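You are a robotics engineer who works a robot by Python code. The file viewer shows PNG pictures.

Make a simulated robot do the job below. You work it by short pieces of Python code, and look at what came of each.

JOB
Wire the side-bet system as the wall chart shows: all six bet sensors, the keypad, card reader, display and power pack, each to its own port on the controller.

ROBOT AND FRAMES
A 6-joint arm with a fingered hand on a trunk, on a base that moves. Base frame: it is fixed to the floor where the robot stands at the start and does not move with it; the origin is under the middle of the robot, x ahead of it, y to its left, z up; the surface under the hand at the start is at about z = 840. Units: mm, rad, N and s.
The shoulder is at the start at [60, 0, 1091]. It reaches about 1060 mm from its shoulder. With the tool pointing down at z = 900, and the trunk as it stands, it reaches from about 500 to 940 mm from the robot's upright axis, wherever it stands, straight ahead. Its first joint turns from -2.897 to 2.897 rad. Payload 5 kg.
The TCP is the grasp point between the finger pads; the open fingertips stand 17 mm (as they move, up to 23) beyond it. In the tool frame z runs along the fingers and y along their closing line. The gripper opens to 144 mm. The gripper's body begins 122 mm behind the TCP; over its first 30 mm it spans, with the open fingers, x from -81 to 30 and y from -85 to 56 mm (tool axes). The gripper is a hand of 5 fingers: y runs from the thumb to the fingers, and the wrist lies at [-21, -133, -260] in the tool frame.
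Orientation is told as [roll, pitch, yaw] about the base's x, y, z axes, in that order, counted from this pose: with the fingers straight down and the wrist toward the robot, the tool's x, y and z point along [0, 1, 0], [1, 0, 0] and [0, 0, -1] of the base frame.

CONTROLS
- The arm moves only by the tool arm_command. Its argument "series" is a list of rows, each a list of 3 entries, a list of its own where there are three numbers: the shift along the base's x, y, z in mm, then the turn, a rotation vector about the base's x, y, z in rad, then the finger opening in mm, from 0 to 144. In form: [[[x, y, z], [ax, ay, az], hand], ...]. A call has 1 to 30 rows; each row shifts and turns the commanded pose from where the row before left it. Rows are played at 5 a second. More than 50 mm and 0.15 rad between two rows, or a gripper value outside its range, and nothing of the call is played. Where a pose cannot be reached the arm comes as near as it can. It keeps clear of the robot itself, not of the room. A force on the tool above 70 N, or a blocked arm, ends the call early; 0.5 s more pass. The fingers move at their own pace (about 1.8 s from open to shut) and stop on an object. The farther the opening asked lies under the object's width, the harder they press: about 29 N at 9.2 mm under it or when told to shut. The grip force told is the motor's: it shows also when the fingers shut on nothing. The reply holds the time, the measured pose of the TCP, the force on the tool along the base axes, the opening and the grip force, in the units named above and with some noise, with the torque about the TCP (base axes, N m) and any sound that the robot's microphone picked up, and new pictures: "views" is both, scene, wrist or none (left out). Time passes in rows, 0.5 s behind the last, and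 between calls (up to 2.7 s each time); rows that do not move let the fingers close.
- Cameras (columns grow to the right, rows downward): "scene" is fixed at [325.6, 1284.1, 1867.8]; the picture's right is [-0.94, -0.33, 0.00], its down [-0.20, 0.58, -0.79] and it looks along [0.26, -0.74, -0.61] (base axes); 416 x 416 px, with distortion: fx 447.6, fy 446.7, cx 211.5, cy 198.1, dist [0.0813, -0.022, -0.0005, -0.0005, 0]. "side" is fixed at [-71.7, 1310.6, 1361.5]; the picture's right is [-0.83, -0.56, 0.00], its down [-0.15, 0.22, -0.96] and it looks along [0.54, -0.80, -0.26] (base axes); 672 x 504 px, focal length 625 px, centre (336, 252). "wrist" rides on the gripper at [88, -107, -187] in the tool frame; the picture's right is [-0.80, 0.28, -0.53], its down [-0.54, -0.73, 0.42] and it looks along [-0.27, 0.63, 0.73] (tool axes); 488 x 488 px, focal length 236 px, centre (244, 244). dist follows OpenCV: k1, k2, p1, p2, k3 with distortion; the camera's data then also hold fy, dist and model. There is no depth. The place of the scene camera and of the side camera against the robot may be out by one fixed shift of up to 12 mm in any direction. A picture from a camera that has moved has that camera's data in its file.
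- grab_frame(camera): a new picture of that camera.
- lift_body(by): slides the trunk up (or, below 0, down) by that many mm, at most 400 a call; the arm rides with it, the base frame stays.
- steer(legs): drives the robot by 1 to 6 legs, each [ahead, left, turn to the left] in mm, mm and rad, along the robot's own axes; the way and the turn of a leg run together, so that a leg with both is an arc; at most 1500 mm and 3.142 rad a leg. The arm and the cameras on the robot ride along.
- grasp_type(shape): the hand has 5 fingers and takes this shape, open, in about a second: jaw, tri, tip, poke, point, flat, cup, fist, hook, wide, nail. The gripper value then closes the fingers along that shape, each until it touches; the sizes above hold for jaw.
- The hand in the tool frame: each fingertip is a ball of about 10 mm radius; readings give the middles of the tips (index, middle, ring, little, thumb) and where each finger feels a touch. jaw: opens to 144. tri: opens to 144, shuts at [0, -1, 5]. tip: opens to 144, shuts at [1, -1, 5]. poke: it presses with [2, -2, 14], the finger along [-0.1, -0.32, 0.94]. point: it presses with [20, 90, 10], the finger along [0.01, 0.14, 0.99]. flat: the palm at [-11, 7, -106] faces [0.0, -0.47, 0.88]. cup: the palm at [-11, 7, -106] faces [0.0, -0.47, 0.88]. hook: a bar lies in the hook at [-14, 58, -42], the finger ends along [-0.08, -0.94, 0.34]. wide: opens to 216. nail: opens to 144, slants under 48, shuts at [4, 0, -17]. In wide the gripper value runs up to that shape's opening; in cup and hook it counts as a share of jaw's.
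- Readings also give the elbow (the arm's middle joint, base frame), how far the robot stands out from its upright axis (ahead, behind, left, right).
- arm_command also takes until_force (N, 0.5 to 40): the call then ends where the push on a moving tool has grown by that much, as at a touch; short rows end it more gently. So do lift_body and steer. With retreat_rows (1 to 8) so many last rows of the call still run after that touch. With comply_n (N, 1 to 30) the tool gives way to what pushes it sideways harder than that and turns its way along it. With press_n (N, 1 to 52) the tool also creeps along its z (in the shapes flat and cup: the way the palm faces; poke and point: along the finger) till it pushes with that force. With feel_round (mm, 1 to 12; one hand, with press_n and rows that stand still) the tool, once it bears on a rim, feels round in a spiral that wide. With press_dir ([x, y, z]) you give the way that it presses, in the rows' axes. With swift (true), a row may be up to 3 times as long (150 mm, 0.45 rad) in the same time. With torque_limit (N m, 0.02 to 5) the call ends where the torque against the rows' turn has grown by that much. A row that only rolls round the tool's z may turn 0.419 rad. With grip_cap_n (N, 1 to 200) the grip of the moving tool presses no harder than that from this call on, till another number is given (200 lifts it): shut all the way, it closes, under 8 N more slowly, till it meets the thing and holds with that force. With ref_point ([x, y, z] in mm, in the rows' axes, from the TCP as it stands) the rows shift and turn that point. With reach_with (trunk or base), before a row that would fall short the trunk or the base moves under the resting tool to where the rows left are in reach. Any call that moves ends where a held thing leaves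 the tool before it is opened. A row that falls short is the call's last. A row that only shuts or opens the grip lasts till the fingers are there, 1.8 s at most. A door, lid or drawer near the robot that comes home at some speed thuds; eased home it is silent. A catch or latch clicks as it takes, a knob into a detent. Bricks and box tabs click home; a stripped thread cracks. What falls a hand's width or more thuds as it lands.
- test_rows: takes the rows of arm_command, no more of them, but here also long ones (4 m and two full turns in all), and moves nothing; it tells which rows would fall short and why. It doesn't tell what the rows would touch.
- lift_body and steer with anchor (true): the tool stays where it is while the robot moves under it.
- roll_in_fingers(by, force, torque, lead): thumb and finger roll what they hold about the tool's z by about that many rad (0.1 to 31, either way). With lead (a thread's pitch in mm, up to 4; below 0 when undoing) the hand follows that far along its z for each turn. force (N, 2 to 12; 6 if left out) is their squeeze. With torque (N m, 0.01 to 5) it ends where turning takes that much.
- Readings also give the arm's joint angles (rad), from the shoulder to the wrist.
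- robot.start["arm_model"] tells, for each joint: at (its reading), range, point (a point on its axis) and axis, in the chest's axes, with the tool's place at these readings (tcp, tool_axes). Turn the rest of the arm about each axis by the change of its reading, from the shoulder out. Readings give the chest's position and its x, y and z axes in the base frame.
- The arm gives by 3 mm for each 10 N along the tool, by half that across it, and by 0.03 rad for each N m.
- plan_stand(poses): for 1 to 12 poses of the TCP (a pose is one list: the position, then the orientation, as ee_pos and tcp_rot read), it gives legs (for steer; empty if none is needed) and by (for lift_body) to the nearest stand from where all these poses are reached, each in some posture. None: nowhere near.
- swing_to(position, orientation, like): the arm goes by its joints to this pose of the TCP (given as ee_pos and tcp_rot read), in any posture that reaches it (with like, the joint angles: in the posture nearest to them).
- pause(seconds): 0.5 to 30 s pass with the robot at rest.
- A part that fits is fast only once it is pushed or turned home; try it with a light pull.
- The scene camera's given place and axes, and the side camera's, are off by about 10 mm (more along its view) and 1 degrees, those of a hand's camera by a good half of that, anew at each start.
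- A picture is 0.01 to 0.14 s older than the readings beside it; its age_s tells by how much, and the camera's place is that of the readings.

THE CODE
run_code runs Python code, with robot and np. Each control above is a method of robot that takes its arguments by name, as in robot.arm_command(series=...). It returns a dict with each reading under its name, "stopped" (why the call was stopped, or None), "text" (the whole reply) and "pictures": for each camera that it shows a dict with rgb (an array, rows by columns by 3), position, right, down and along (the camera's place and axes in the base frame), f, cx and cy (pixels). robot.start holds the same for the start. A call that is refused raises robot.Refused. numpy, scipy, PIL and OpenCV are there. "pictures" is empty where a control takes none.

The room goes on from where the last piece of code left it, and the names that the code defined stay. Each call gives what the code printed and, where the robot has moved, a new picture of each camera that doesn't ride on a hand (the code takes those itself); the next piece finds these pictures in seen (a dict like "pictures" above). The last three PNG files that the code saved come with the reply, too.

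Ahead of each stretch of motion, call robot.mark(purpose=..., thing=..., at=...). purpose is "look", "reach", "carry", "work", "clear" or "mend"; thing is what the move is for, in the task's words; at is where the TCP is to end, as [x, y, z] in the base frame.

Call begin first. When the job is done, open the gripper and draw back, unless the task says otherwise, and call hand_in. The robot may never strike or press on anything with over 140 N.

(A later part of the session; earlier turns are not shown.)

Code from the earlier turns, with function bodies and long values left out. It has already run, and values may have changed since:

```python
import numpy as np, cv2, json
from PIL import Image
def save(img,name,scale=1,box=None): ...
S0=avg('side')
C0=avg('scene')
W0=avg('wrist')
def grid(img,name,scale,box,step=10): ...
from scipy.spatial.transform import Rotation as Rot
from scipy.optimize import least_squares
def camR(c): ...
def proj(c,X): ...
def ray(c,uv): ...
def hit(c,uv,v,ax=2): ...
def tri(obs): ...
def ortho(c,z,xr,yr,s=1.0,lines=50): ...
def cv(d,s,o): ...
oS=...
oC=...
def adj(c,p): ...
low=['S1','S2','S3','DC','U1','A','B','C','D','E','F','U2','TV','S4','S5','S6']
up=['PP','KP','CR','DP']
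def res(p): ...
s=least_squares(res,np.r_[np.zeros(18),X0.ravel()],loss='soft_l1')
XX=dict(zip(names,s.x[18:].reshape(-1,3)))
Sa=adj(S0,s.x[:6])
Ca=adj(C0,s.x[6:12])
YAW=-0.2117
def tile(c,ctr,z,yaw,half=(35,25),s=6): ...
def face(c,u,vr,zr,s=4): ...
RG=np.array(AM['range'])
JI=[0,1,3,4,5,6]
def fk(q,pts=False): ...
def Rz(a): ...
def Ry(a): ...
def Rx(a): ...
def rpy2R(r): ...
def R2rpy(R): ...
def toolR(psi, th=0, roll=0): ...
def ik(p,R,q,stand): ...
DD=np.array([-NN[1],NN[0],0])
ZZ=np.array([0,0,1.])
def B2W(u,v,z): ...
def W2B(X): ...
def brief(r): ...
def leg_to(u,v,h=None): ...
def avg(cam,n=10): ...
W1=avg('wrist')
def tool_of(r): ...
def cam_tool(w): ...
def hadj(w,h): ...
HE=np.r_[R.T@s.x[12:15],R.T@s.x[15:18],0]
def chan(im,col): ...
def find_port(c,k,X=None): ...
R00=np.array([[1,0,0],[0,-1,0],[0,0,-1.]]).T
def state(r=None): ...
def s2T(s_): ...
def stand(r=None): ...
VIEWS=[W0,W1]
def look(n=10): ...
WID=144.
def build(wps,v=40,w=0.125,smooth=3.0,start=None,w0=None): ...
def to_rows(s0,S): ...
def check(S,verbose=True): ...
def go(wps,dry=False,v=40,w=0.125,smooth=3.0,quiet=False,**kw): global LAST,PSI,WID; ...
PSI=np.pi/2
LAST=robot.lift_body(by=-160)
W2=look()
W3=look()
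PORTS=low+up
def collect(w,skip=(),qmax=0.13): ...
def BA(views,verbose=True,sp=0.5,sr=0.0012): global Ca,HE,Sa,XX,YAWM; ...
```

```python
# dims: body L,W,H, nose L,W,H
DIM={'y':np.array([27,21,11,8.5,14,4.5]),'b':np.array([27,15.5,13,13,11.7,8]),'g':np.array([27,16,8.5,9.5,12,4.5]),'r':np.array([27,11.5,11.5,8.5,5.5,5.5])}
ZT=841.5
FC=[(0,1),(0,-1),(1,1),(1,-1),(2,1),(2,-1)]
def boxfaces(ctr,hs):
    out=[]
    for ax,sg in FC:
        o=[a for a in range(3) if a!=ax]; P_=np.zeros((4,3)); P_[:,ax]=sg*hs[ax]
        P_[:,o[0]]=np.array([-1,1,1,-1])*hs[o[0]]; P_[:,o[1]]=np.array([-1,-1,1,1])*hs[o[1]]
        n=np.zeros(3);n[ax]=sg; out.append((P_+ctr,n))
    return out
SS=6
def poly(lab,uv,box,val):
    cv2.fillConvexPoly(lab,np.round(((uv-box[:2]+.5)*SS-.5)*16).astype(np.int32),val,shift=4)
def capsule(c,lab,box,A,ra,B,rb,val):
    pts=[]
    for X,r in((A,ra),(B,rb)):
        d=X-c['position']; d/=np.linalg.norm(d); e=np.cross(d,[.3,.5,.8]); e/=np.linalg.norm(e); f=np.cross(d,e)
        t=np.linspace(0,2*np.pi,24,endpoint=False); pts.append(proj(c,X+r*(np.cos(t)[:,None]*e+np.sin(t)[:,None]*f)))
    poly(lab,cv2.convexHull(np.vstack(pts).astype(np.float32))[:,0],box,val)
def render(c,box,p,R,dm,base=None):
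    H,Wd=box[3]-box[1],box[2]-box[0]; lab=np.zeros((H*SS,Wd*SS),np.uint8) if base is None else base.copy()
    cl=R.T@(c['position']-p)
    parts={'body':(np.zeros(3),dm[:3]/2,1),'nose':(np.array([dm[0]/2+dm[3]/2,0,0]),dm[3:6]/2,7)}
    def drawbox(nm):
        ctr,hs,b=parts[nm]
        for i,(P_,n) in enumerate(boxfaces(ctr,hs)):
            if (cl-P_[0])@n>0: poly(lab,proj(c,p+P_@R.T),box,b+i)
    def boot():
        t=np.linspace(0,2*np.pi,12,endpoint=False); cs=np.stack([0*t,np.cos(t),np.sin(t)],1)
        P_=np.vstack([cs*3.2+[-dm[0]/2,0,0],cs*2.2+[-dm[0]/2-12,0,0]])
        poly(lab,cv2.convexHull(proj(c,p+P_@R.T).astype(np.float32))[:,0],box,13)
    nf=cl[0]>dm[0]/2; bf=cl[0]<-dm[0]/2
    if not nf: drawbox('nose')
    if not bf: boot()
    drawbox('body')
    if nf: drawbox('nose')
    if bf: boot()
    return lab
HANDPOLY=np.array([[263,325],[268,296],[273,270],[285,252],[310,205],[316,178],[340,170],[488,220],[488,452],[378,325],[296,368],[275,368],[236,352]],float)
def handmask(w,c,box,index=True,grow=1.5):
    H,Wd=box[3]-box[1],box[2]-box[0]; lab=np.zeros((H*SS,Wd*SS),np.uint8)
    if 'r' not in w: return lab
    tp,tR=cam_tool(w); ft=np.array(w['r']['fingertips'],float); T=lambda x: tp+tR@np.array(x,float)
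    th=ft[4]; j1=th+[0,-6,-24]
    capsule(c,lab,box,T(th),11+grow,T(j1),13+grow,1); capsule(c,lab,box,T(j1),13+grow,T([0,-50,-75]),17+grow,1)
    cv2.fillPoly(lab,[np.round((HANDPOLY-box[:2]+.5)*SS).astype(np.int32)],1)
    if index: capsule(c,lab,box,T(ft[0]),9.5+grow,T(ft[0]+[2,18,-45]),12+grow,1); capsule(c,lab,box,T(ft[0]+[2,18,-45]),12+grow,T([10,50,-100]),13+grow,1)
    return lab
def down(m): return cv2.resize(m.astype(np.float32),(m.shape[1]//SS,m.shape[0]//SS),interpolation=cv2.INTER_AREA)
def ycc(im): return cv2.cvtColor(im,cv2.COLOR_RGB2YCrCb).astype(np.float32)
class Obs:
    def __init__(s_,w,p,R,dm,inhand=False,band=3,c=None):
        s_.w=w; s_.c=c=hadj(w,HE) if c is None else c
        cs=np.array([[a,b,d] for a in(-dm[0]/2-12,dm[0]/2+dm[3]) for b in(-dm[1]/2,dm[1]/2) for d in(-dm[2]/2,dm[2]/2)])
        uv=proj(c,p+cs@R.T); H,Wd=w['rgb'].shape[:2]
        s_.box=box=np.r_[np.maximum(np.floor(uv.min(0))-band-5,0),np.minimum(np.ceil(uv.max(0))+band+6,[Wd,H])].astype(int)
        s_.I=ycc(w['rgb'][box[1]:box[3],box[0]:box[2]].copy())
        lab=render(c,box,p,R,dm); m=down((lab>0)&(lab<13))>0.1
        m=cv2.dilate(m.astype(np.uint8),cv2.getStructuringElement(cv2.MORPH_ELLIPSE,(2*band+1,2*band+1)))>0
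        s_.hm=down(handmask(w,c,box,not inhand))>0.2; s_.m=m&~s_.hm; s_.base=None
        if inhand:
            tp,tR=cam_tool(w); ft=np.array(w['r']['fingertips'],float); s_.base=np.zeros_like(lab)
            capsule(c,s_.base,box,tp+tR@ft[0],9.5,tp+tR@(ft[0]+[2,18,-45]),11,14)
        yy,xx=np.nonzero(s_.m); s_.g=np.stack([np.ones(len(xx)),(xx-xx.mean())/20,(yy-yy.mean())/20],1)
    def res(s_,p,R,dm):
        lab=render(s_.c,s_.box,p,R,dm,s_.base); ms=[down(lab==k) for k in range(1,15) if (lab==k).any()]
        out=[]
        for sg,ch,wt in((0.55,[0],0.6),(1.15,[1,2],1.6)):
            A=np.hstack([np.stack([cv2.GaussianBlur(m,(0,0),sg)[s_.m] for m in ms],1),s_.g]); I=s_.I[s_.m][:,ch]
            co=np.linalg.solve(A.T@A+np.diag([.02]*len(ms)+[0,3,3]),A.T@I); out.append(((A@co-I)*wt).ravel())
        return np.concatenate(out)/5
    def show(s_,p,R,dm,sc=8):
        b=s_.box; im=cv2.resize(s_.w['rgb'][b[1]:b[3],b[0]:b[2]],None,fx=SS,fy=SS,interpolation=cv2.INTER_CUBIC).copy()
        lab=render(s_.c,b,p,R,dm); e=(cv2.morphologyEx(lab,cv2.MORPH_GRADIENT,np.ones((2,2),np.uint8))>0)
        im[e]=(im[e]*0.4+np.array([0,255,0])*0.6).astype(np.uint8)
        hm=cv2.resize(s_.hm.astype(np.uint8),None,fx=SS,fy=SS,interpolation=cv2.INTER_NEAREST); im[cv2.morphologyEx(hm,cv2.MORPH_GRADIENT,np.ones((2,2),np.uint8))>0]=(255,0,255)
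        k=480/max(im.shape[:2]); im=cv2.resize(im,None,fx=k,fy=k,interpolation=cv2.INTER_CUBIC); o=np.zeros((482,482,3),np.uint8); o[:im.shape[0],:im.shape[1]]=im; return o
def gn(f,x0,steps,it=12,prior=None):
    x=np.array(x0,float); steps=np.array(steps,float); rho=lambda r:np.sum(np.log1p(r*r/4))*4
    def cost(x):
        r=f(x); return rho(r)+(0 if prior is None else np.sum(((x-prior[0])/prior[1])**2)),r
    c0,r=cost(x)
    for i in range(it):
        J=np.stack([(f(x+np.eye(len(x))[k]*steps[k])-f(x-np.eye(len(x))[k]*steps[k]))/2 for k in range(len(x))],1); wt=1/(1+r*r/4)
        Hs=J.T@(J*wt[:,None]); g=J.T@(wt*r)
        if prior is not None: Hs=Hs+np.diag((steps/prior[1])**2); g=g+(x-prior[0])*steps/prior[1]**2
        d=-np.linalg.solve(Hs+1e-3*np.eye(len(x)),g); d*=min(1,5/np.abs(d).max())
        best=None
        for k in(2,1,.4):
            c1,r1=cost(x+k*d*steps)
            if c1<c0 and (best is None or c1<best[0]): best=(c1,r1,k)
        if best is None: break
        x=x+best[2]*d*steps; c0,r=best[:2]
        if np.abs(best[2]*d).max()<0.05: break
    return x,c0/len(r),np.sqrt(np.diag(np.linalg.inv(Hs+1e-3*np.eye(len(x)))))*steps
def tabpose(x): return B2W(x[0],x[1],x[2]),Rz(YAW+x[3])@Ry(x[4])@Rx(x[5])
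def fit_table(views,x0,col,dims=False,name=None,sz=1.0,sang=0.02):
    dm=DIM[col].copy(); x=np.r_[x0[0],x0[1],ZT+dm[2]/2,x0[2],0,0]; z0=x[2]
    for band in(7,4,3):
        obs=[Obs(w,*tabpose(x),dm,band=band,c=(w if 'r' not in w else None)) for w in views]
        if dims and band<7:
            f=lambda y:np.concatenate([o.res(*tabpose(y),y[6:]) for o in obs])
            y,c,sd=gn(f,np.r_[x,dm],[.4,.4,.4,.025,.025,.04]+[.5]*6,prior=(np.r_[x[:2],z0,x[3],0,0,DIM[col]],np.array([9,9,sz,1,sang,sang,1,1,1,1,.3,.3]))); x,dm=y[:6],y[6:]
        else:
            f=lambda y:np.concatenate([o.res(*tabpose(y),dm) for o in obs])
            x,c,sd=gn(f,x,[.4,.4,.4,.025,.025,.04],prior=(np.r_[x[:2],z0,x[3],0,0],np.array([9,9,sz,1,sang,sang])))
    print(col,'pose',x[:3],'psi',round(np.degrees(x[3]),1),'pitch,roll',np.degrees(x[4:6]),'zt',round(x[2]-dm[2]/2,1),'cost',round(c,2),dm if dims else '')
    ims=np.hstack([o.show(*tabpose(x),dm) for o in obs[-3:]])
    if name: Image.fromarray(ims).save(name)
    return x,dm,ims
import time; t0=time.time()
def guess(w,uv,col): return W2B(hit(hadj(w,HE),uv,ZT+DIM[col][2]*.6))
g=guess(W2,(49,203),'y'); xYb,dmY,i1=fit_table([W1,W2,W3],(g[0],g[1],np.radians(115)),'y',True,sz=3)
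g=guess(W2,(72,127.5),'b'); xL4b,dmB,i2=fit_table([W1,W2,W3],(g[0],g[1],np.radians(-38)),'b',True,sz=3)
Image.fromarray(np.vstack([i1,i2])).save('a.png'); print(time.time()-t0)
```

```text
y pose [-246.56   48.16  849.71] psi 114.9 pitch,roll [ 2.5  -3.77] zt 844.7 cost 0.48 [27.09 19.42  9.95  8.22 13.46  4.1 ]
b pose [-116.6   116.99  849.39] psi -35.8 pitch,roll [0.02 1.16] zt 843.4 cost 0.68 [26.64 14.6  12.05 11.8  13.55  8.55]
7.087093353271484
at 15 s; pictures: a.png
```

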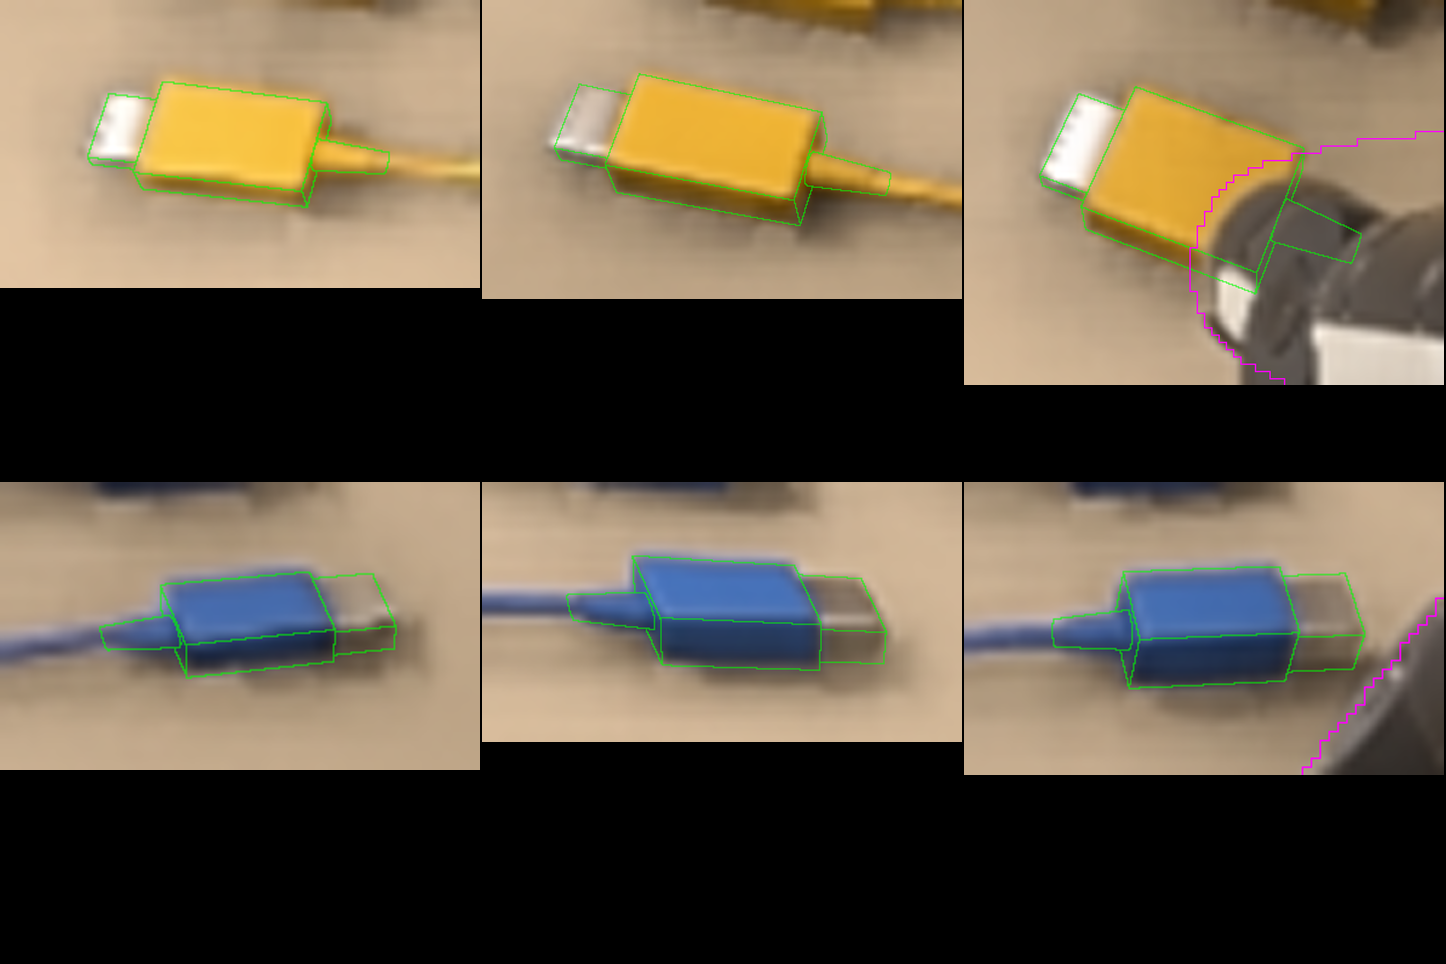

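```python
DIM['y']=np.array([27,19.8,10,8.3,13.8,4.4]); DIM['b']=np.array([26.8,14.8,12,12,11.7,8]); ZT=843.7
def T2s(p,R):
    e=Rot.from_matrix(Rz(YAW).T@R@R00.T).as_euler('ZXY'); return np.r_[W2B(p),e[0],-e[2],e[1]]
def state(r=None):
    if r is not None: return T2s(*tool_of(r))
    return T2s(*cam_tool(robot.grab_frame(camera='wrist')['pictures']['wrist']))
print(state(LAST),state(),T2s(*cam_tool(W3)))
def grasp_pose(x,col,a,th,dpsi=0,side=0,dz=0):
    """contact a mm from the plug's rear end"""
    e=np.array([np.cos(x[3]),np.sin(x[3])]); ps=x[3]+dpsi; f=np.array([np.cos(ps),np.sin(ps)]); l=np.array([-f[1],f[0]])
    c=x[:2]+e*(a-DIM[col][0]/2)-f*(4.8*np.sin(th)-0.25)+l*side
    return np.r_[c,ZT+9.6+5.7*np.cos(th)+dz,ps,th,0]
g=grasp_pose(xYb,'y',7,.44); print(g)
go([(*(g+[0,0,8,0,0,0]),30,10),(*(g+[0,0,-6,0,0,0]),30,2)],smooth=1,until_force=3)
print(state(),LAST['fingertips']); print(LAST['text'])
W4=look(); grid(W4['rgb'],'b.png',8,(180,230,320,370))
```

```text
[-229.83   35.52  889.3     2.04    0.44    0.  ] [-230.45   33.74  891.18    2.04    0.44    0.  ] [-230.45   33.74  891.18    2.04    0.44    0.  ]
[-243.07   40.63  858.46    2.01    0.44    0.  ]
rows 11 ikerr 0.0 margins [2.23 1.41 0.33 2.38 1.42 1.24] min|j6| 1.35 maxstep 0.03 end [ 0.63 -0.04  0.    2.24  0.48  1.35 -1.76]
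t 18.3 stop stopped in row 10: the force on the tool changed by as much as was asked; the commanded pose now lies on the row's line, as far along as the tool got pos [-242.1   40.1  857.4] F [ 1.  -0.4  1.7] T [0. 0. 0.] w 31.2 g 0.0
   > touch: [-, -, -, -, [-7.6, -28.5, 16.1]]
   > joints allow a turn about the tool's z of: [4.887, -1.047]
   > stopped in row 10: the force on the tool changed by as much as was asked; the commanded pose now lies on the row's line, as far along as the tool got
[-241.88   37.92  857.52    2.01    0.44   -0.  ] [[-0.5, 25.4, 6.1], [-12.1, -4.9, -66.2], [-34.8, -9.8, -79.4], [-50.5, -11.9, -88.2], [0.6, -26.8, 3.8]]
time: 18.3
ee_pos: [610.5, 187.8, 857.4]
tcp_rot: [0.443, -0.001, 0.224]
wrist_force: [0.9, -0.6, 1.7]
torque: [0.0, 0.0, 0.0]
gripper_width: 31.2
grip_force: 0.0
shape: tip
fingertips: [[-0.5, 25.4, 6.1], [-12.1, -4.9, -66.2], [-34.8, -9.8, -79.4], [-50.5, -11.9, -88.2], [0.6, -26.8, 3.8]]
touch: [-, -, -, -, [-7.6, -28.5, 16.1]]
joint angles: [0.637, -0.045, 0.0, 2.224, 0.471, 1.368, -1.752]
elbow: [267.3, 303.3, 1287.4]
joints allow a turn about the tool's z of: [4.887, -1.047]
trunk travel left (down, up): [-341.0, 249.0]
robot x, y, heading: [195.0, 327.8, -0.214]
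stands out: [525.0, 319.0, 319.0, 319.0]
chest position: [197.8, 329.9, 931.6]
chest axes: [[0.9774, -0.2115, -0.0004], [0.2115, 0.9774, 0.0], [0.0004, -0.0001, 1.0]]
stopped in row 10: the force on the tool changed by as much as was asked; the commanded pose now lies on the row's line, as far along as the tool got
at 18 s; pictures: scene, side, b.png
```

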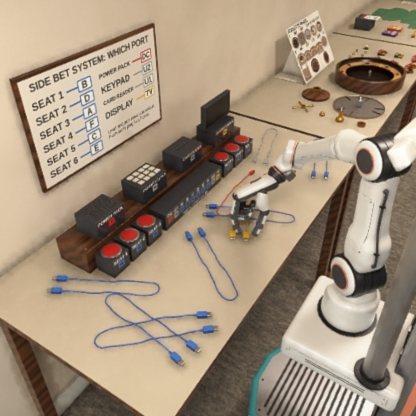

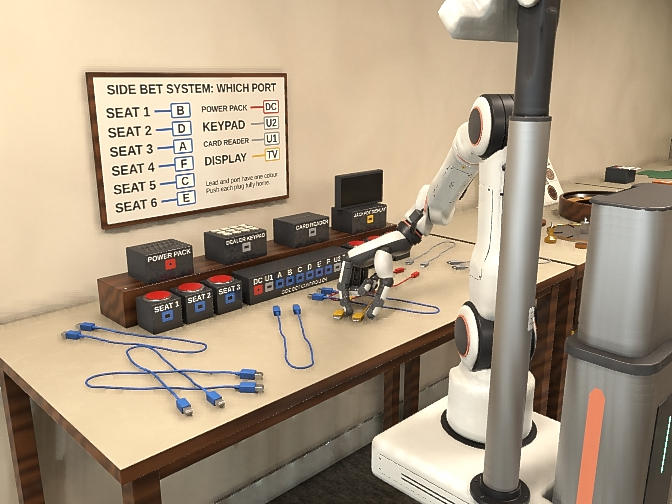

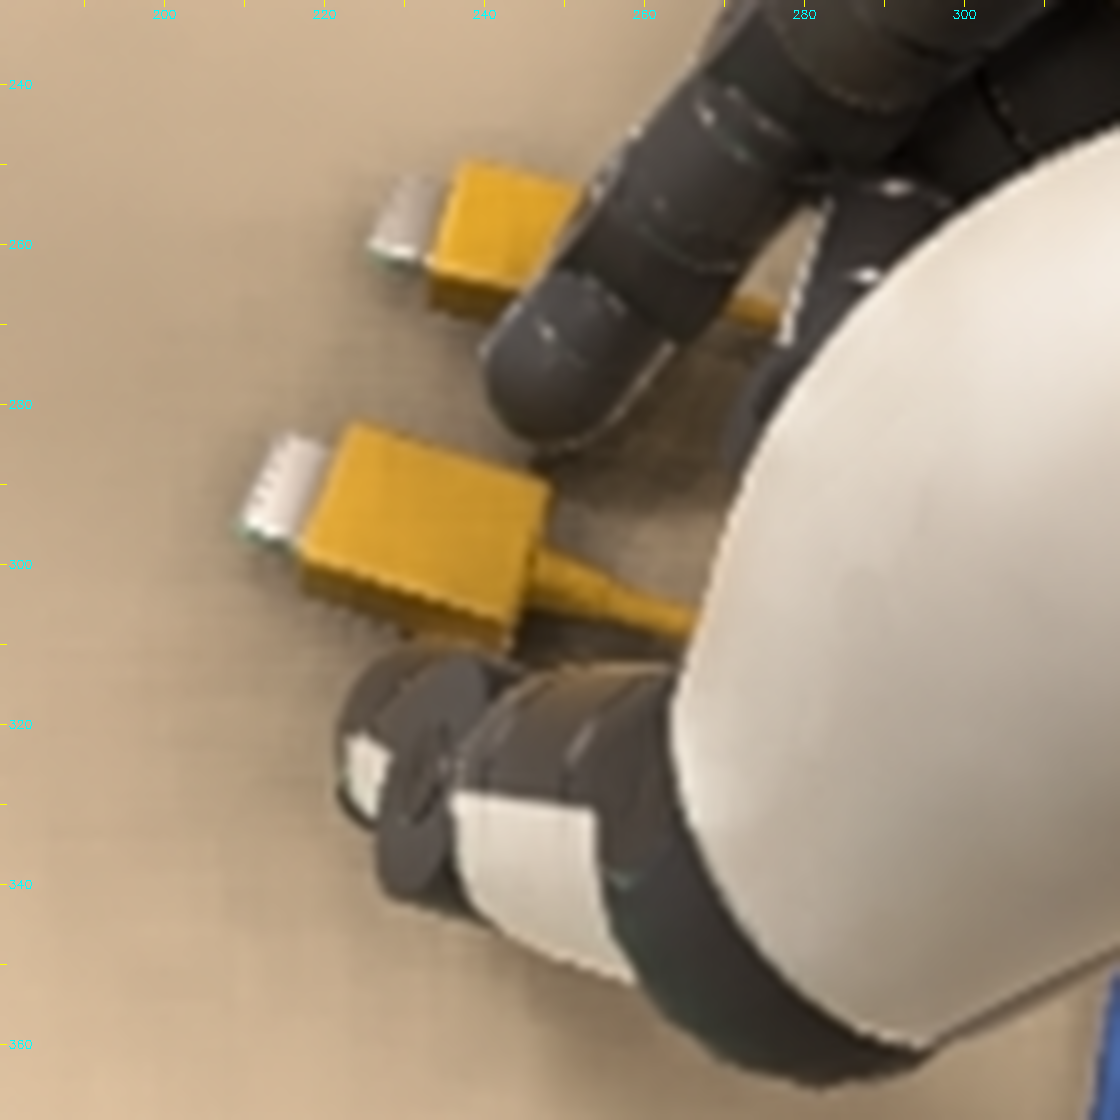

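```python
for w in VIEWS:
    p,R=tool_of(w['r']); p2,R2=cam_tool(w); print(R.T@(p2-p),Rot.from_matrix(R.T@R2).as_rotvec()*1000)
print(state())
print(list(collect(W4)))
W4['tips']=[(np.array([-0.5,25.4,6.1]),np.array([180+548/8-.5,230+372/8-.5]))]
BA(VIEWS)
xYb,dmY,i1=fit_table([W2,W3,W4],xYb[[0,1,3]],'y',True,sz=5,sang=0.005)
tp,tR=cam_tool(W4); pp,pR=tabpose(xYb)
for t in (LAST['fingertips'][0],LAST['fingertips'][4]): print(pR.T@(tp+tR@np.array(t)-pp), proj(hadj(W4,HE),tp+tR@np.array(t)))
Image.fromarray(i1).save('a.png')
S=avg('side',3); grid(S['rgb'],'b.png',12,(320,260,410,335),5)
```

```text
[ 0.01  0.01 -0.01] [-0.  0. -0.]
[-0.58  1.18  0.14] [ 1.79  2.78 -1.35]
[ 0.05  0.2  -0.4 ] [-1.04  0.64  0.63]
[-0.39 -1.36 -2.25] [-2.28 -1.21 -0.34]
[-1.76 -0.74 -0.97] [ 0.23 -1.66  0.68]
[-241.88   37.92  857.52    2.01    0.44   -0.  ]
['S1', 'S2', 'S3', 'DC', 'U1', 'PP', 'KP']
rms 0.4051827026602932 HE [-3.19  1.49  0.4 ] [ 0.75  9.49 -5.94] sd [0.96 0.97 1.35] [2.26 1.48 2.92] yaw -0.20957771705112455 sdX [1.63 0.84 1.97]
0 15 [ 0.09 -0.49 -0.12] [-0.57  0.35 -0.44]
1 15 [-0.09  0.05  0.1 ] [-0.06  0.08  0.33]
2 14 [-0.01 -0.05 -0.27] [ 0.24  0.6  -0.3 ]
3 6 [-0.09 -0.27 -0.15] [-0.11  0.37 -0.47]
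4 7 [0.17 0.51 0.44] [ 0.7  -1.71  0.4 ]
{'S1': [(-6.4), (386.2), (873.4)], 'S2': [(-6.2), (306.5), (873.4)], 'S3': [(-6.1), (226.2), (873.4)], 'DC': [(-5.9), (144.7), (873.4)], 'U1': [(-5.8), (111.7), (873.4)], 'A': [(-5.7), (78.6), (873.4)], 'B': [(-5.7), (45.6), (873.4)], 'C': [(-5.6), (12.5), (873.4)], 'D': [(-5.5), (-20.5), (873.4)], 'E': [(-5.5), (-53.6), (873.4)], 'F': [(-5.4), (-86.6), (873.4)], 'U2': [(-5.3), (-119.7), (873.4)], 'TV': [(-5.2), (-152.7), (873.4)], 'S4': [(-5.1), (-234.2), (873.4)], 'S5': [(-4.9), (-314.2), (873.4)], 'S6': [(-4.7), (-394.3), (873.4)], 'PP': [(73.5), (326.4), (958.6)], 'KP': [(74.0), (116.1), (958.6)], 'CR': [(74.5), (-103.9), (958.6)], 'DP': [(74.9), (-333.9), (958.6)]}
y pose [-245.64   48.42  846.27] psi 115.1 pitch,roll [ 1.16 -1.22] zt 841.3 cost 0.8 [27.  19.8 10.   8.3 13.8  4.4]
[ -9.11 -24.48   4.83] [248.16 276.06]
[-9.03 27.66  8.47] [232.4  321.61]
at 18 s; pictures: a.png, b.png
```

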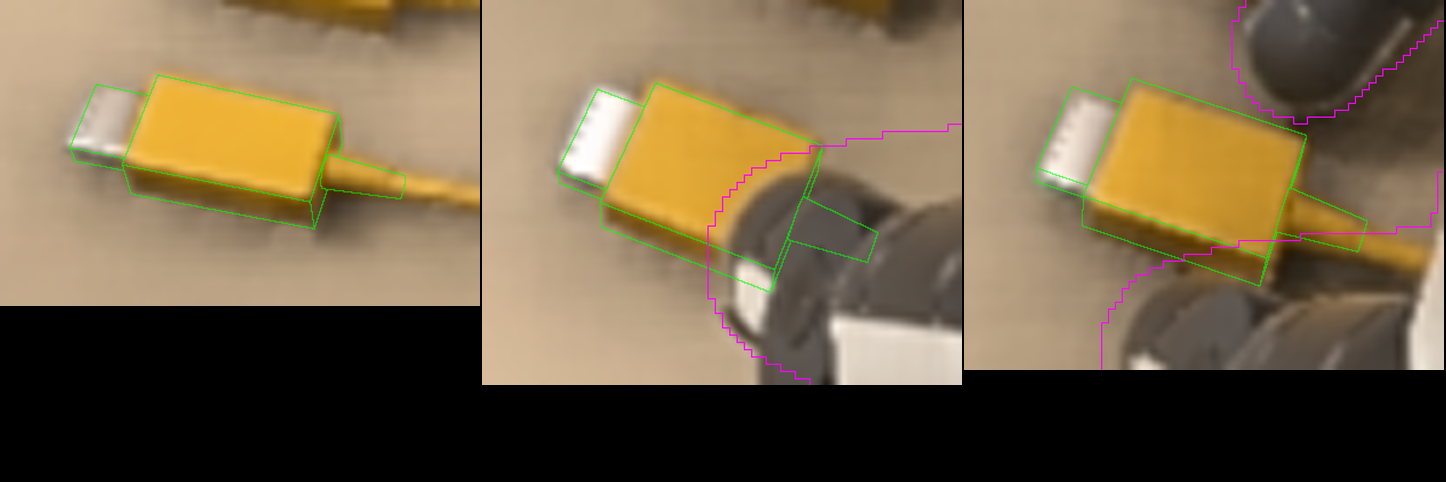

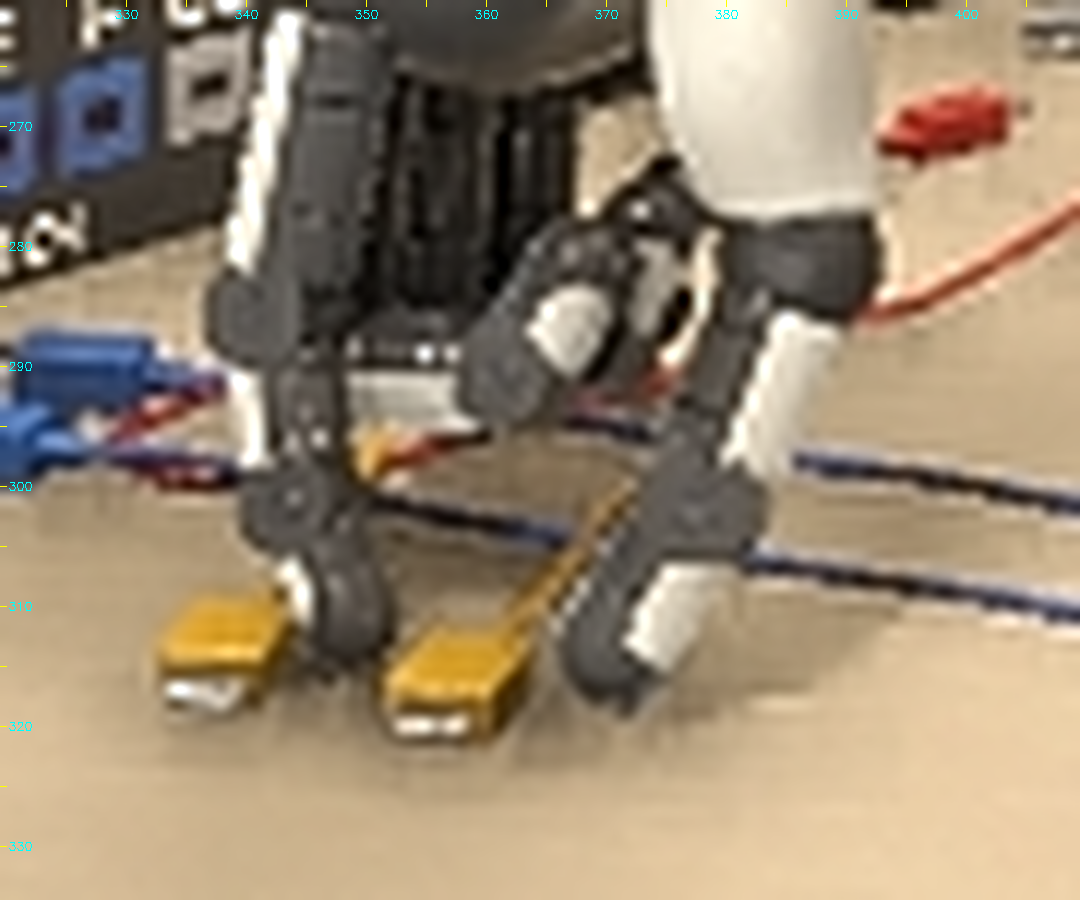

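```python
print(W3['pstd'],W4['pstd'],W4['age_s'],W4['position'])
for i in range(3):
    r=robot.grab_frame(camera='wrist'); p=r['pictures']['wrist']; print(r['text'],p['position'],p['right'],p['age_s'])
W5=avg('wrist'); W5['r']=LAST
def shift(a,b,box):
    x0,y0,x1,y1=box; A=cv2.cvtColor(a[y0:y1,x0:x1],cv2.COLOR_RGB2GRAY).astype(np.float32);B=cv2.cvtColor(b[y0:y1,x0:x1],cv2.COLOR_RGB2GRAY).astype(np.float32)
    M=np.eye(2,3,dtype=np.float32); cv2.findTransformECC(A,B,M,cv2.MOTION_TRANSLATION); return M[:,2]
print(shift(W4['rgb'],W5['rgb'],(205,280,240,305)),shift(W4['rgb'],W5['rgb'],(200,60,330,170)),shift(W4['rgb'],W5['rgb'],(235,260,265,285)))
save(W5['rgb'],'a.png',2)
```

```text
[0. 0. 0.] [0. 0. 0.] 0.044 [ 505.2  160.9 1064.2]
taken [ 505.2  160.9 1064.2] [ 0.49 -0.86  0.14] 0.044
taken [ 505.2  160.9 1064.2] [ 0.49 -0.86  0.14] 0.044
taken [ 505.2  160.9 1064.2] [ 0.49 -0.86  0.14] 0.044
[-0. -0.] [-0. -0.] [-0.01  0.  ]
at 18 s; pictures: a.png
```

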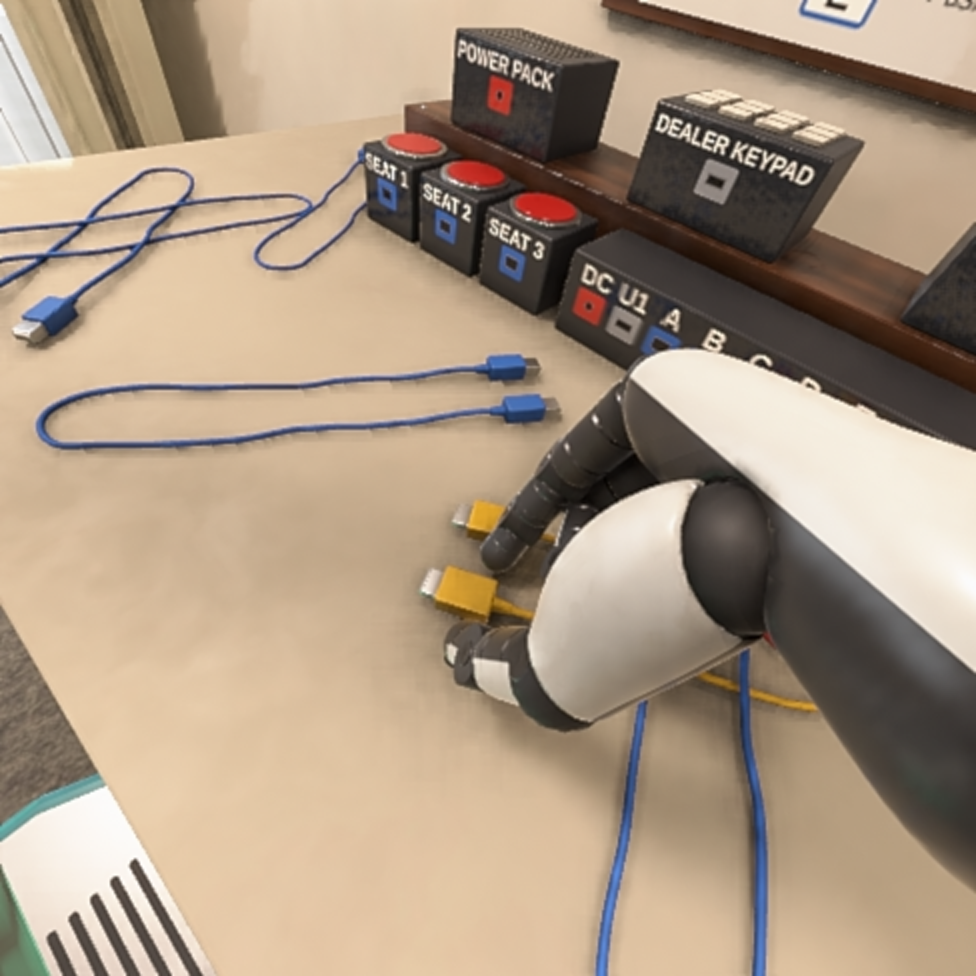

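```python
def cmd(rows,**kw):
    global LAST,WID
    LAST=robot.arm_command(series=rows,**kw); WID=rows[-1][2]; brief(LAST); return LAST
Z3=[0.,0.,0.]
cmd([[Z3,Z3,0.]],grip_cap_n=14)
print(LAST['fingertips'],state())
W5=look(); grid(W5['rgb'],'a.png',8,(180,230,320,370))
S=avg('side',3); grid(S['rgb'],'b.png',12,(320,260,410,335),5)
```

```text
t 19.8 stop None pos [-244.4   40.2  857.8] F [-1.   0.7  1.3] T [ 0.03  0.03 -0.02] w 16.3 g 5.5
   > mean force: [-0.3, 0.21, 1.63]
   > touch: [[-0.5, 8.2, 7.0], -, -, -, [-0.9, -13.3, 7.2]]
   > joints allow a turn about the tool's z of: [4.887, -1.047]
[[0.6, 16.1, 6.9], [-12.8, -5.0, -74.7], [-35.5, -9.8, -86.3], [-51.2, -9.9, -93.6], [0.7, -20.6, 4.0]] [-241.98   38.27  858.62    2.01    0.44   -0.  ]
at 20 s; pictures: scene, side, a.png, b.png
```

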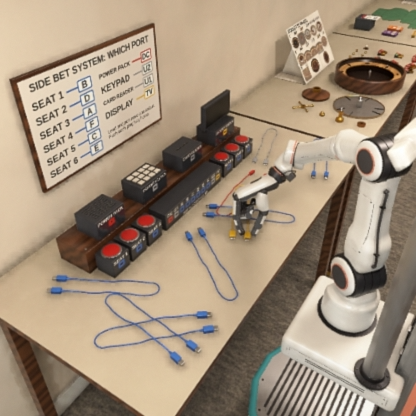

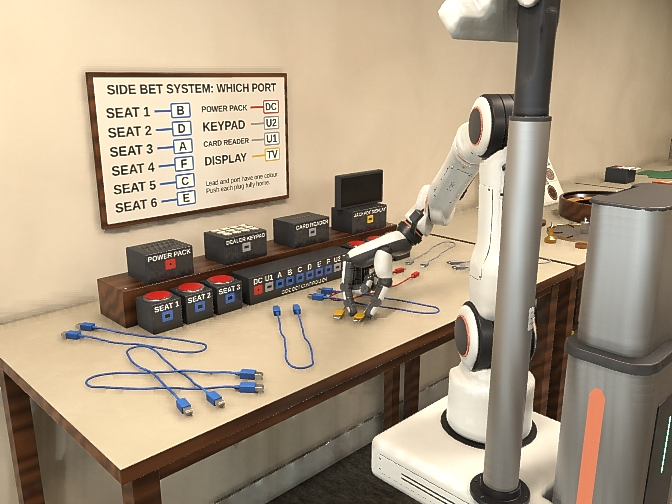

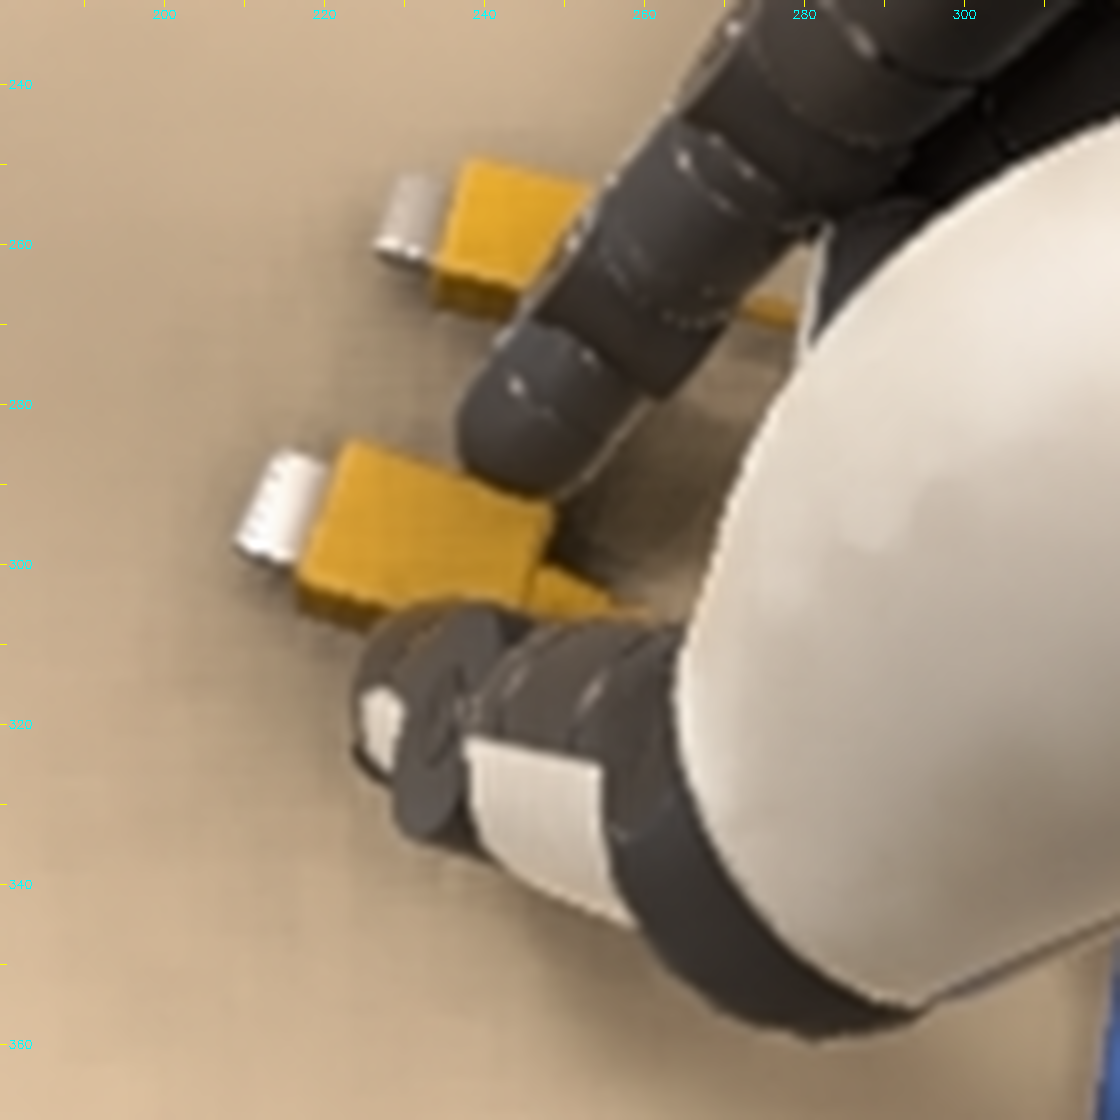

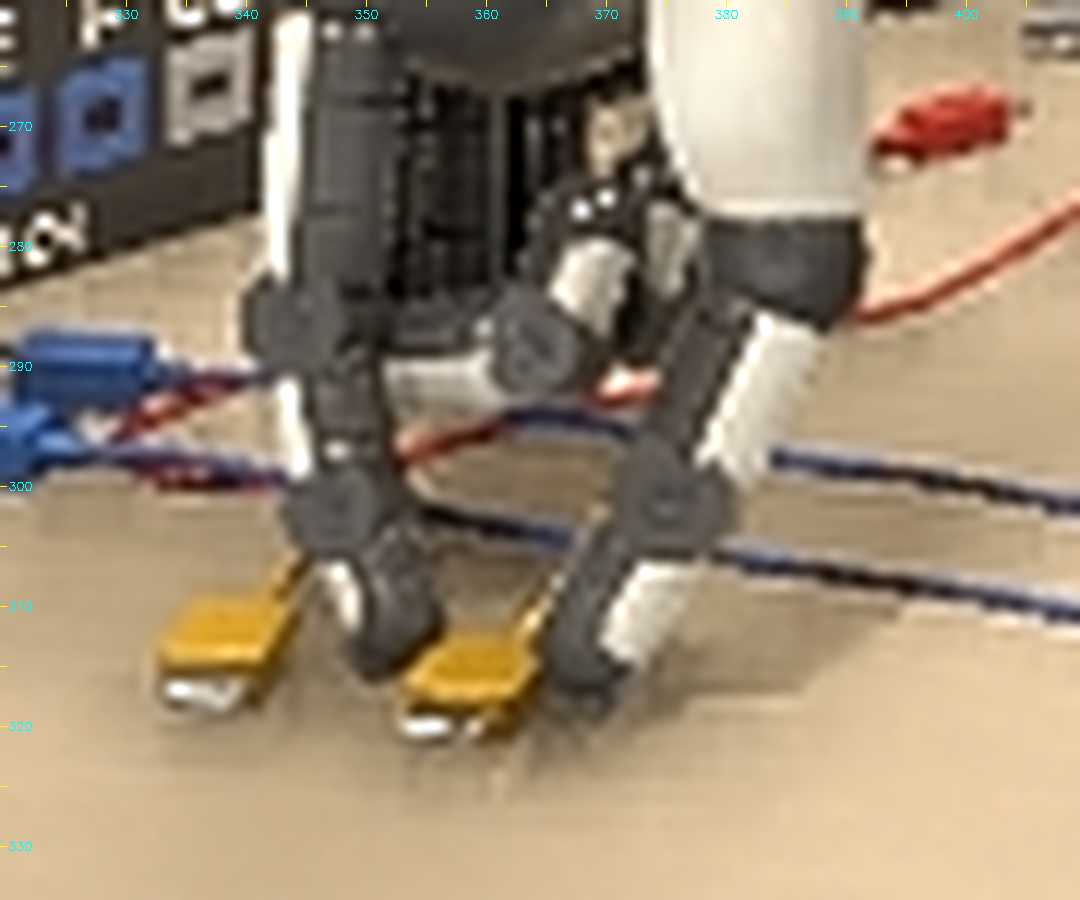

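```python
def PB(k): return W2B(XX[k])
robot.mark(purpose='carry',thing='yellow lead plug to controller port TV',at=[float(x) for x in B2W(-26,-152.7,886)])
s_=state()
go([(s_[0],s_[1],s_[2]+25,s_[3],.44,0,0,12),(-150,-70,915,1.0,.44,0,0),(-75,-152.7,890,0.1,.44,0,0),(-54,-152.7,886,0,.44,0,0,12)])
print(LAST['fingertips'],state())
W6=look(); save(W6['rgb'],'b.png',2); grid(W6['rgb'],'a.png',8,(160,210,320,370))
```

```text
rows 23 ikerr 0.0 margins [2.17 1.25 0.31 1.75 1.47 1.13] min|j6| 0.37 maxstep 0.46 end [ 0.25  0.09  0.    2.   -1.11  0.8   1.88]
t 24.0 stop stopped in row 19: the held thing left the tool; the commanded pose is now the measured one pos [-100.  -122.6  900. ] F [0.2 0.5 0.4] T [0.01 0.03 0.03] w 3.5 g 0.0
   > joints allow a turn about the tool's z of: [3.491, -0.175]
   > stopped in row 19: the held thing left the tool; the commanded pose is now the measured one
[[2.2, 10.5, 5.4], [-13.2, -5.1, -68.7], [-35.2, -9.6, -79.0], [-51.9, -12.0, -87.6], [-0.4, -14.2, 3.6]] [ -99.89 -123.46  899.61    0.41    0.44    0.01]
at 24 s; pictures: scene, side, b.png, a.png
```

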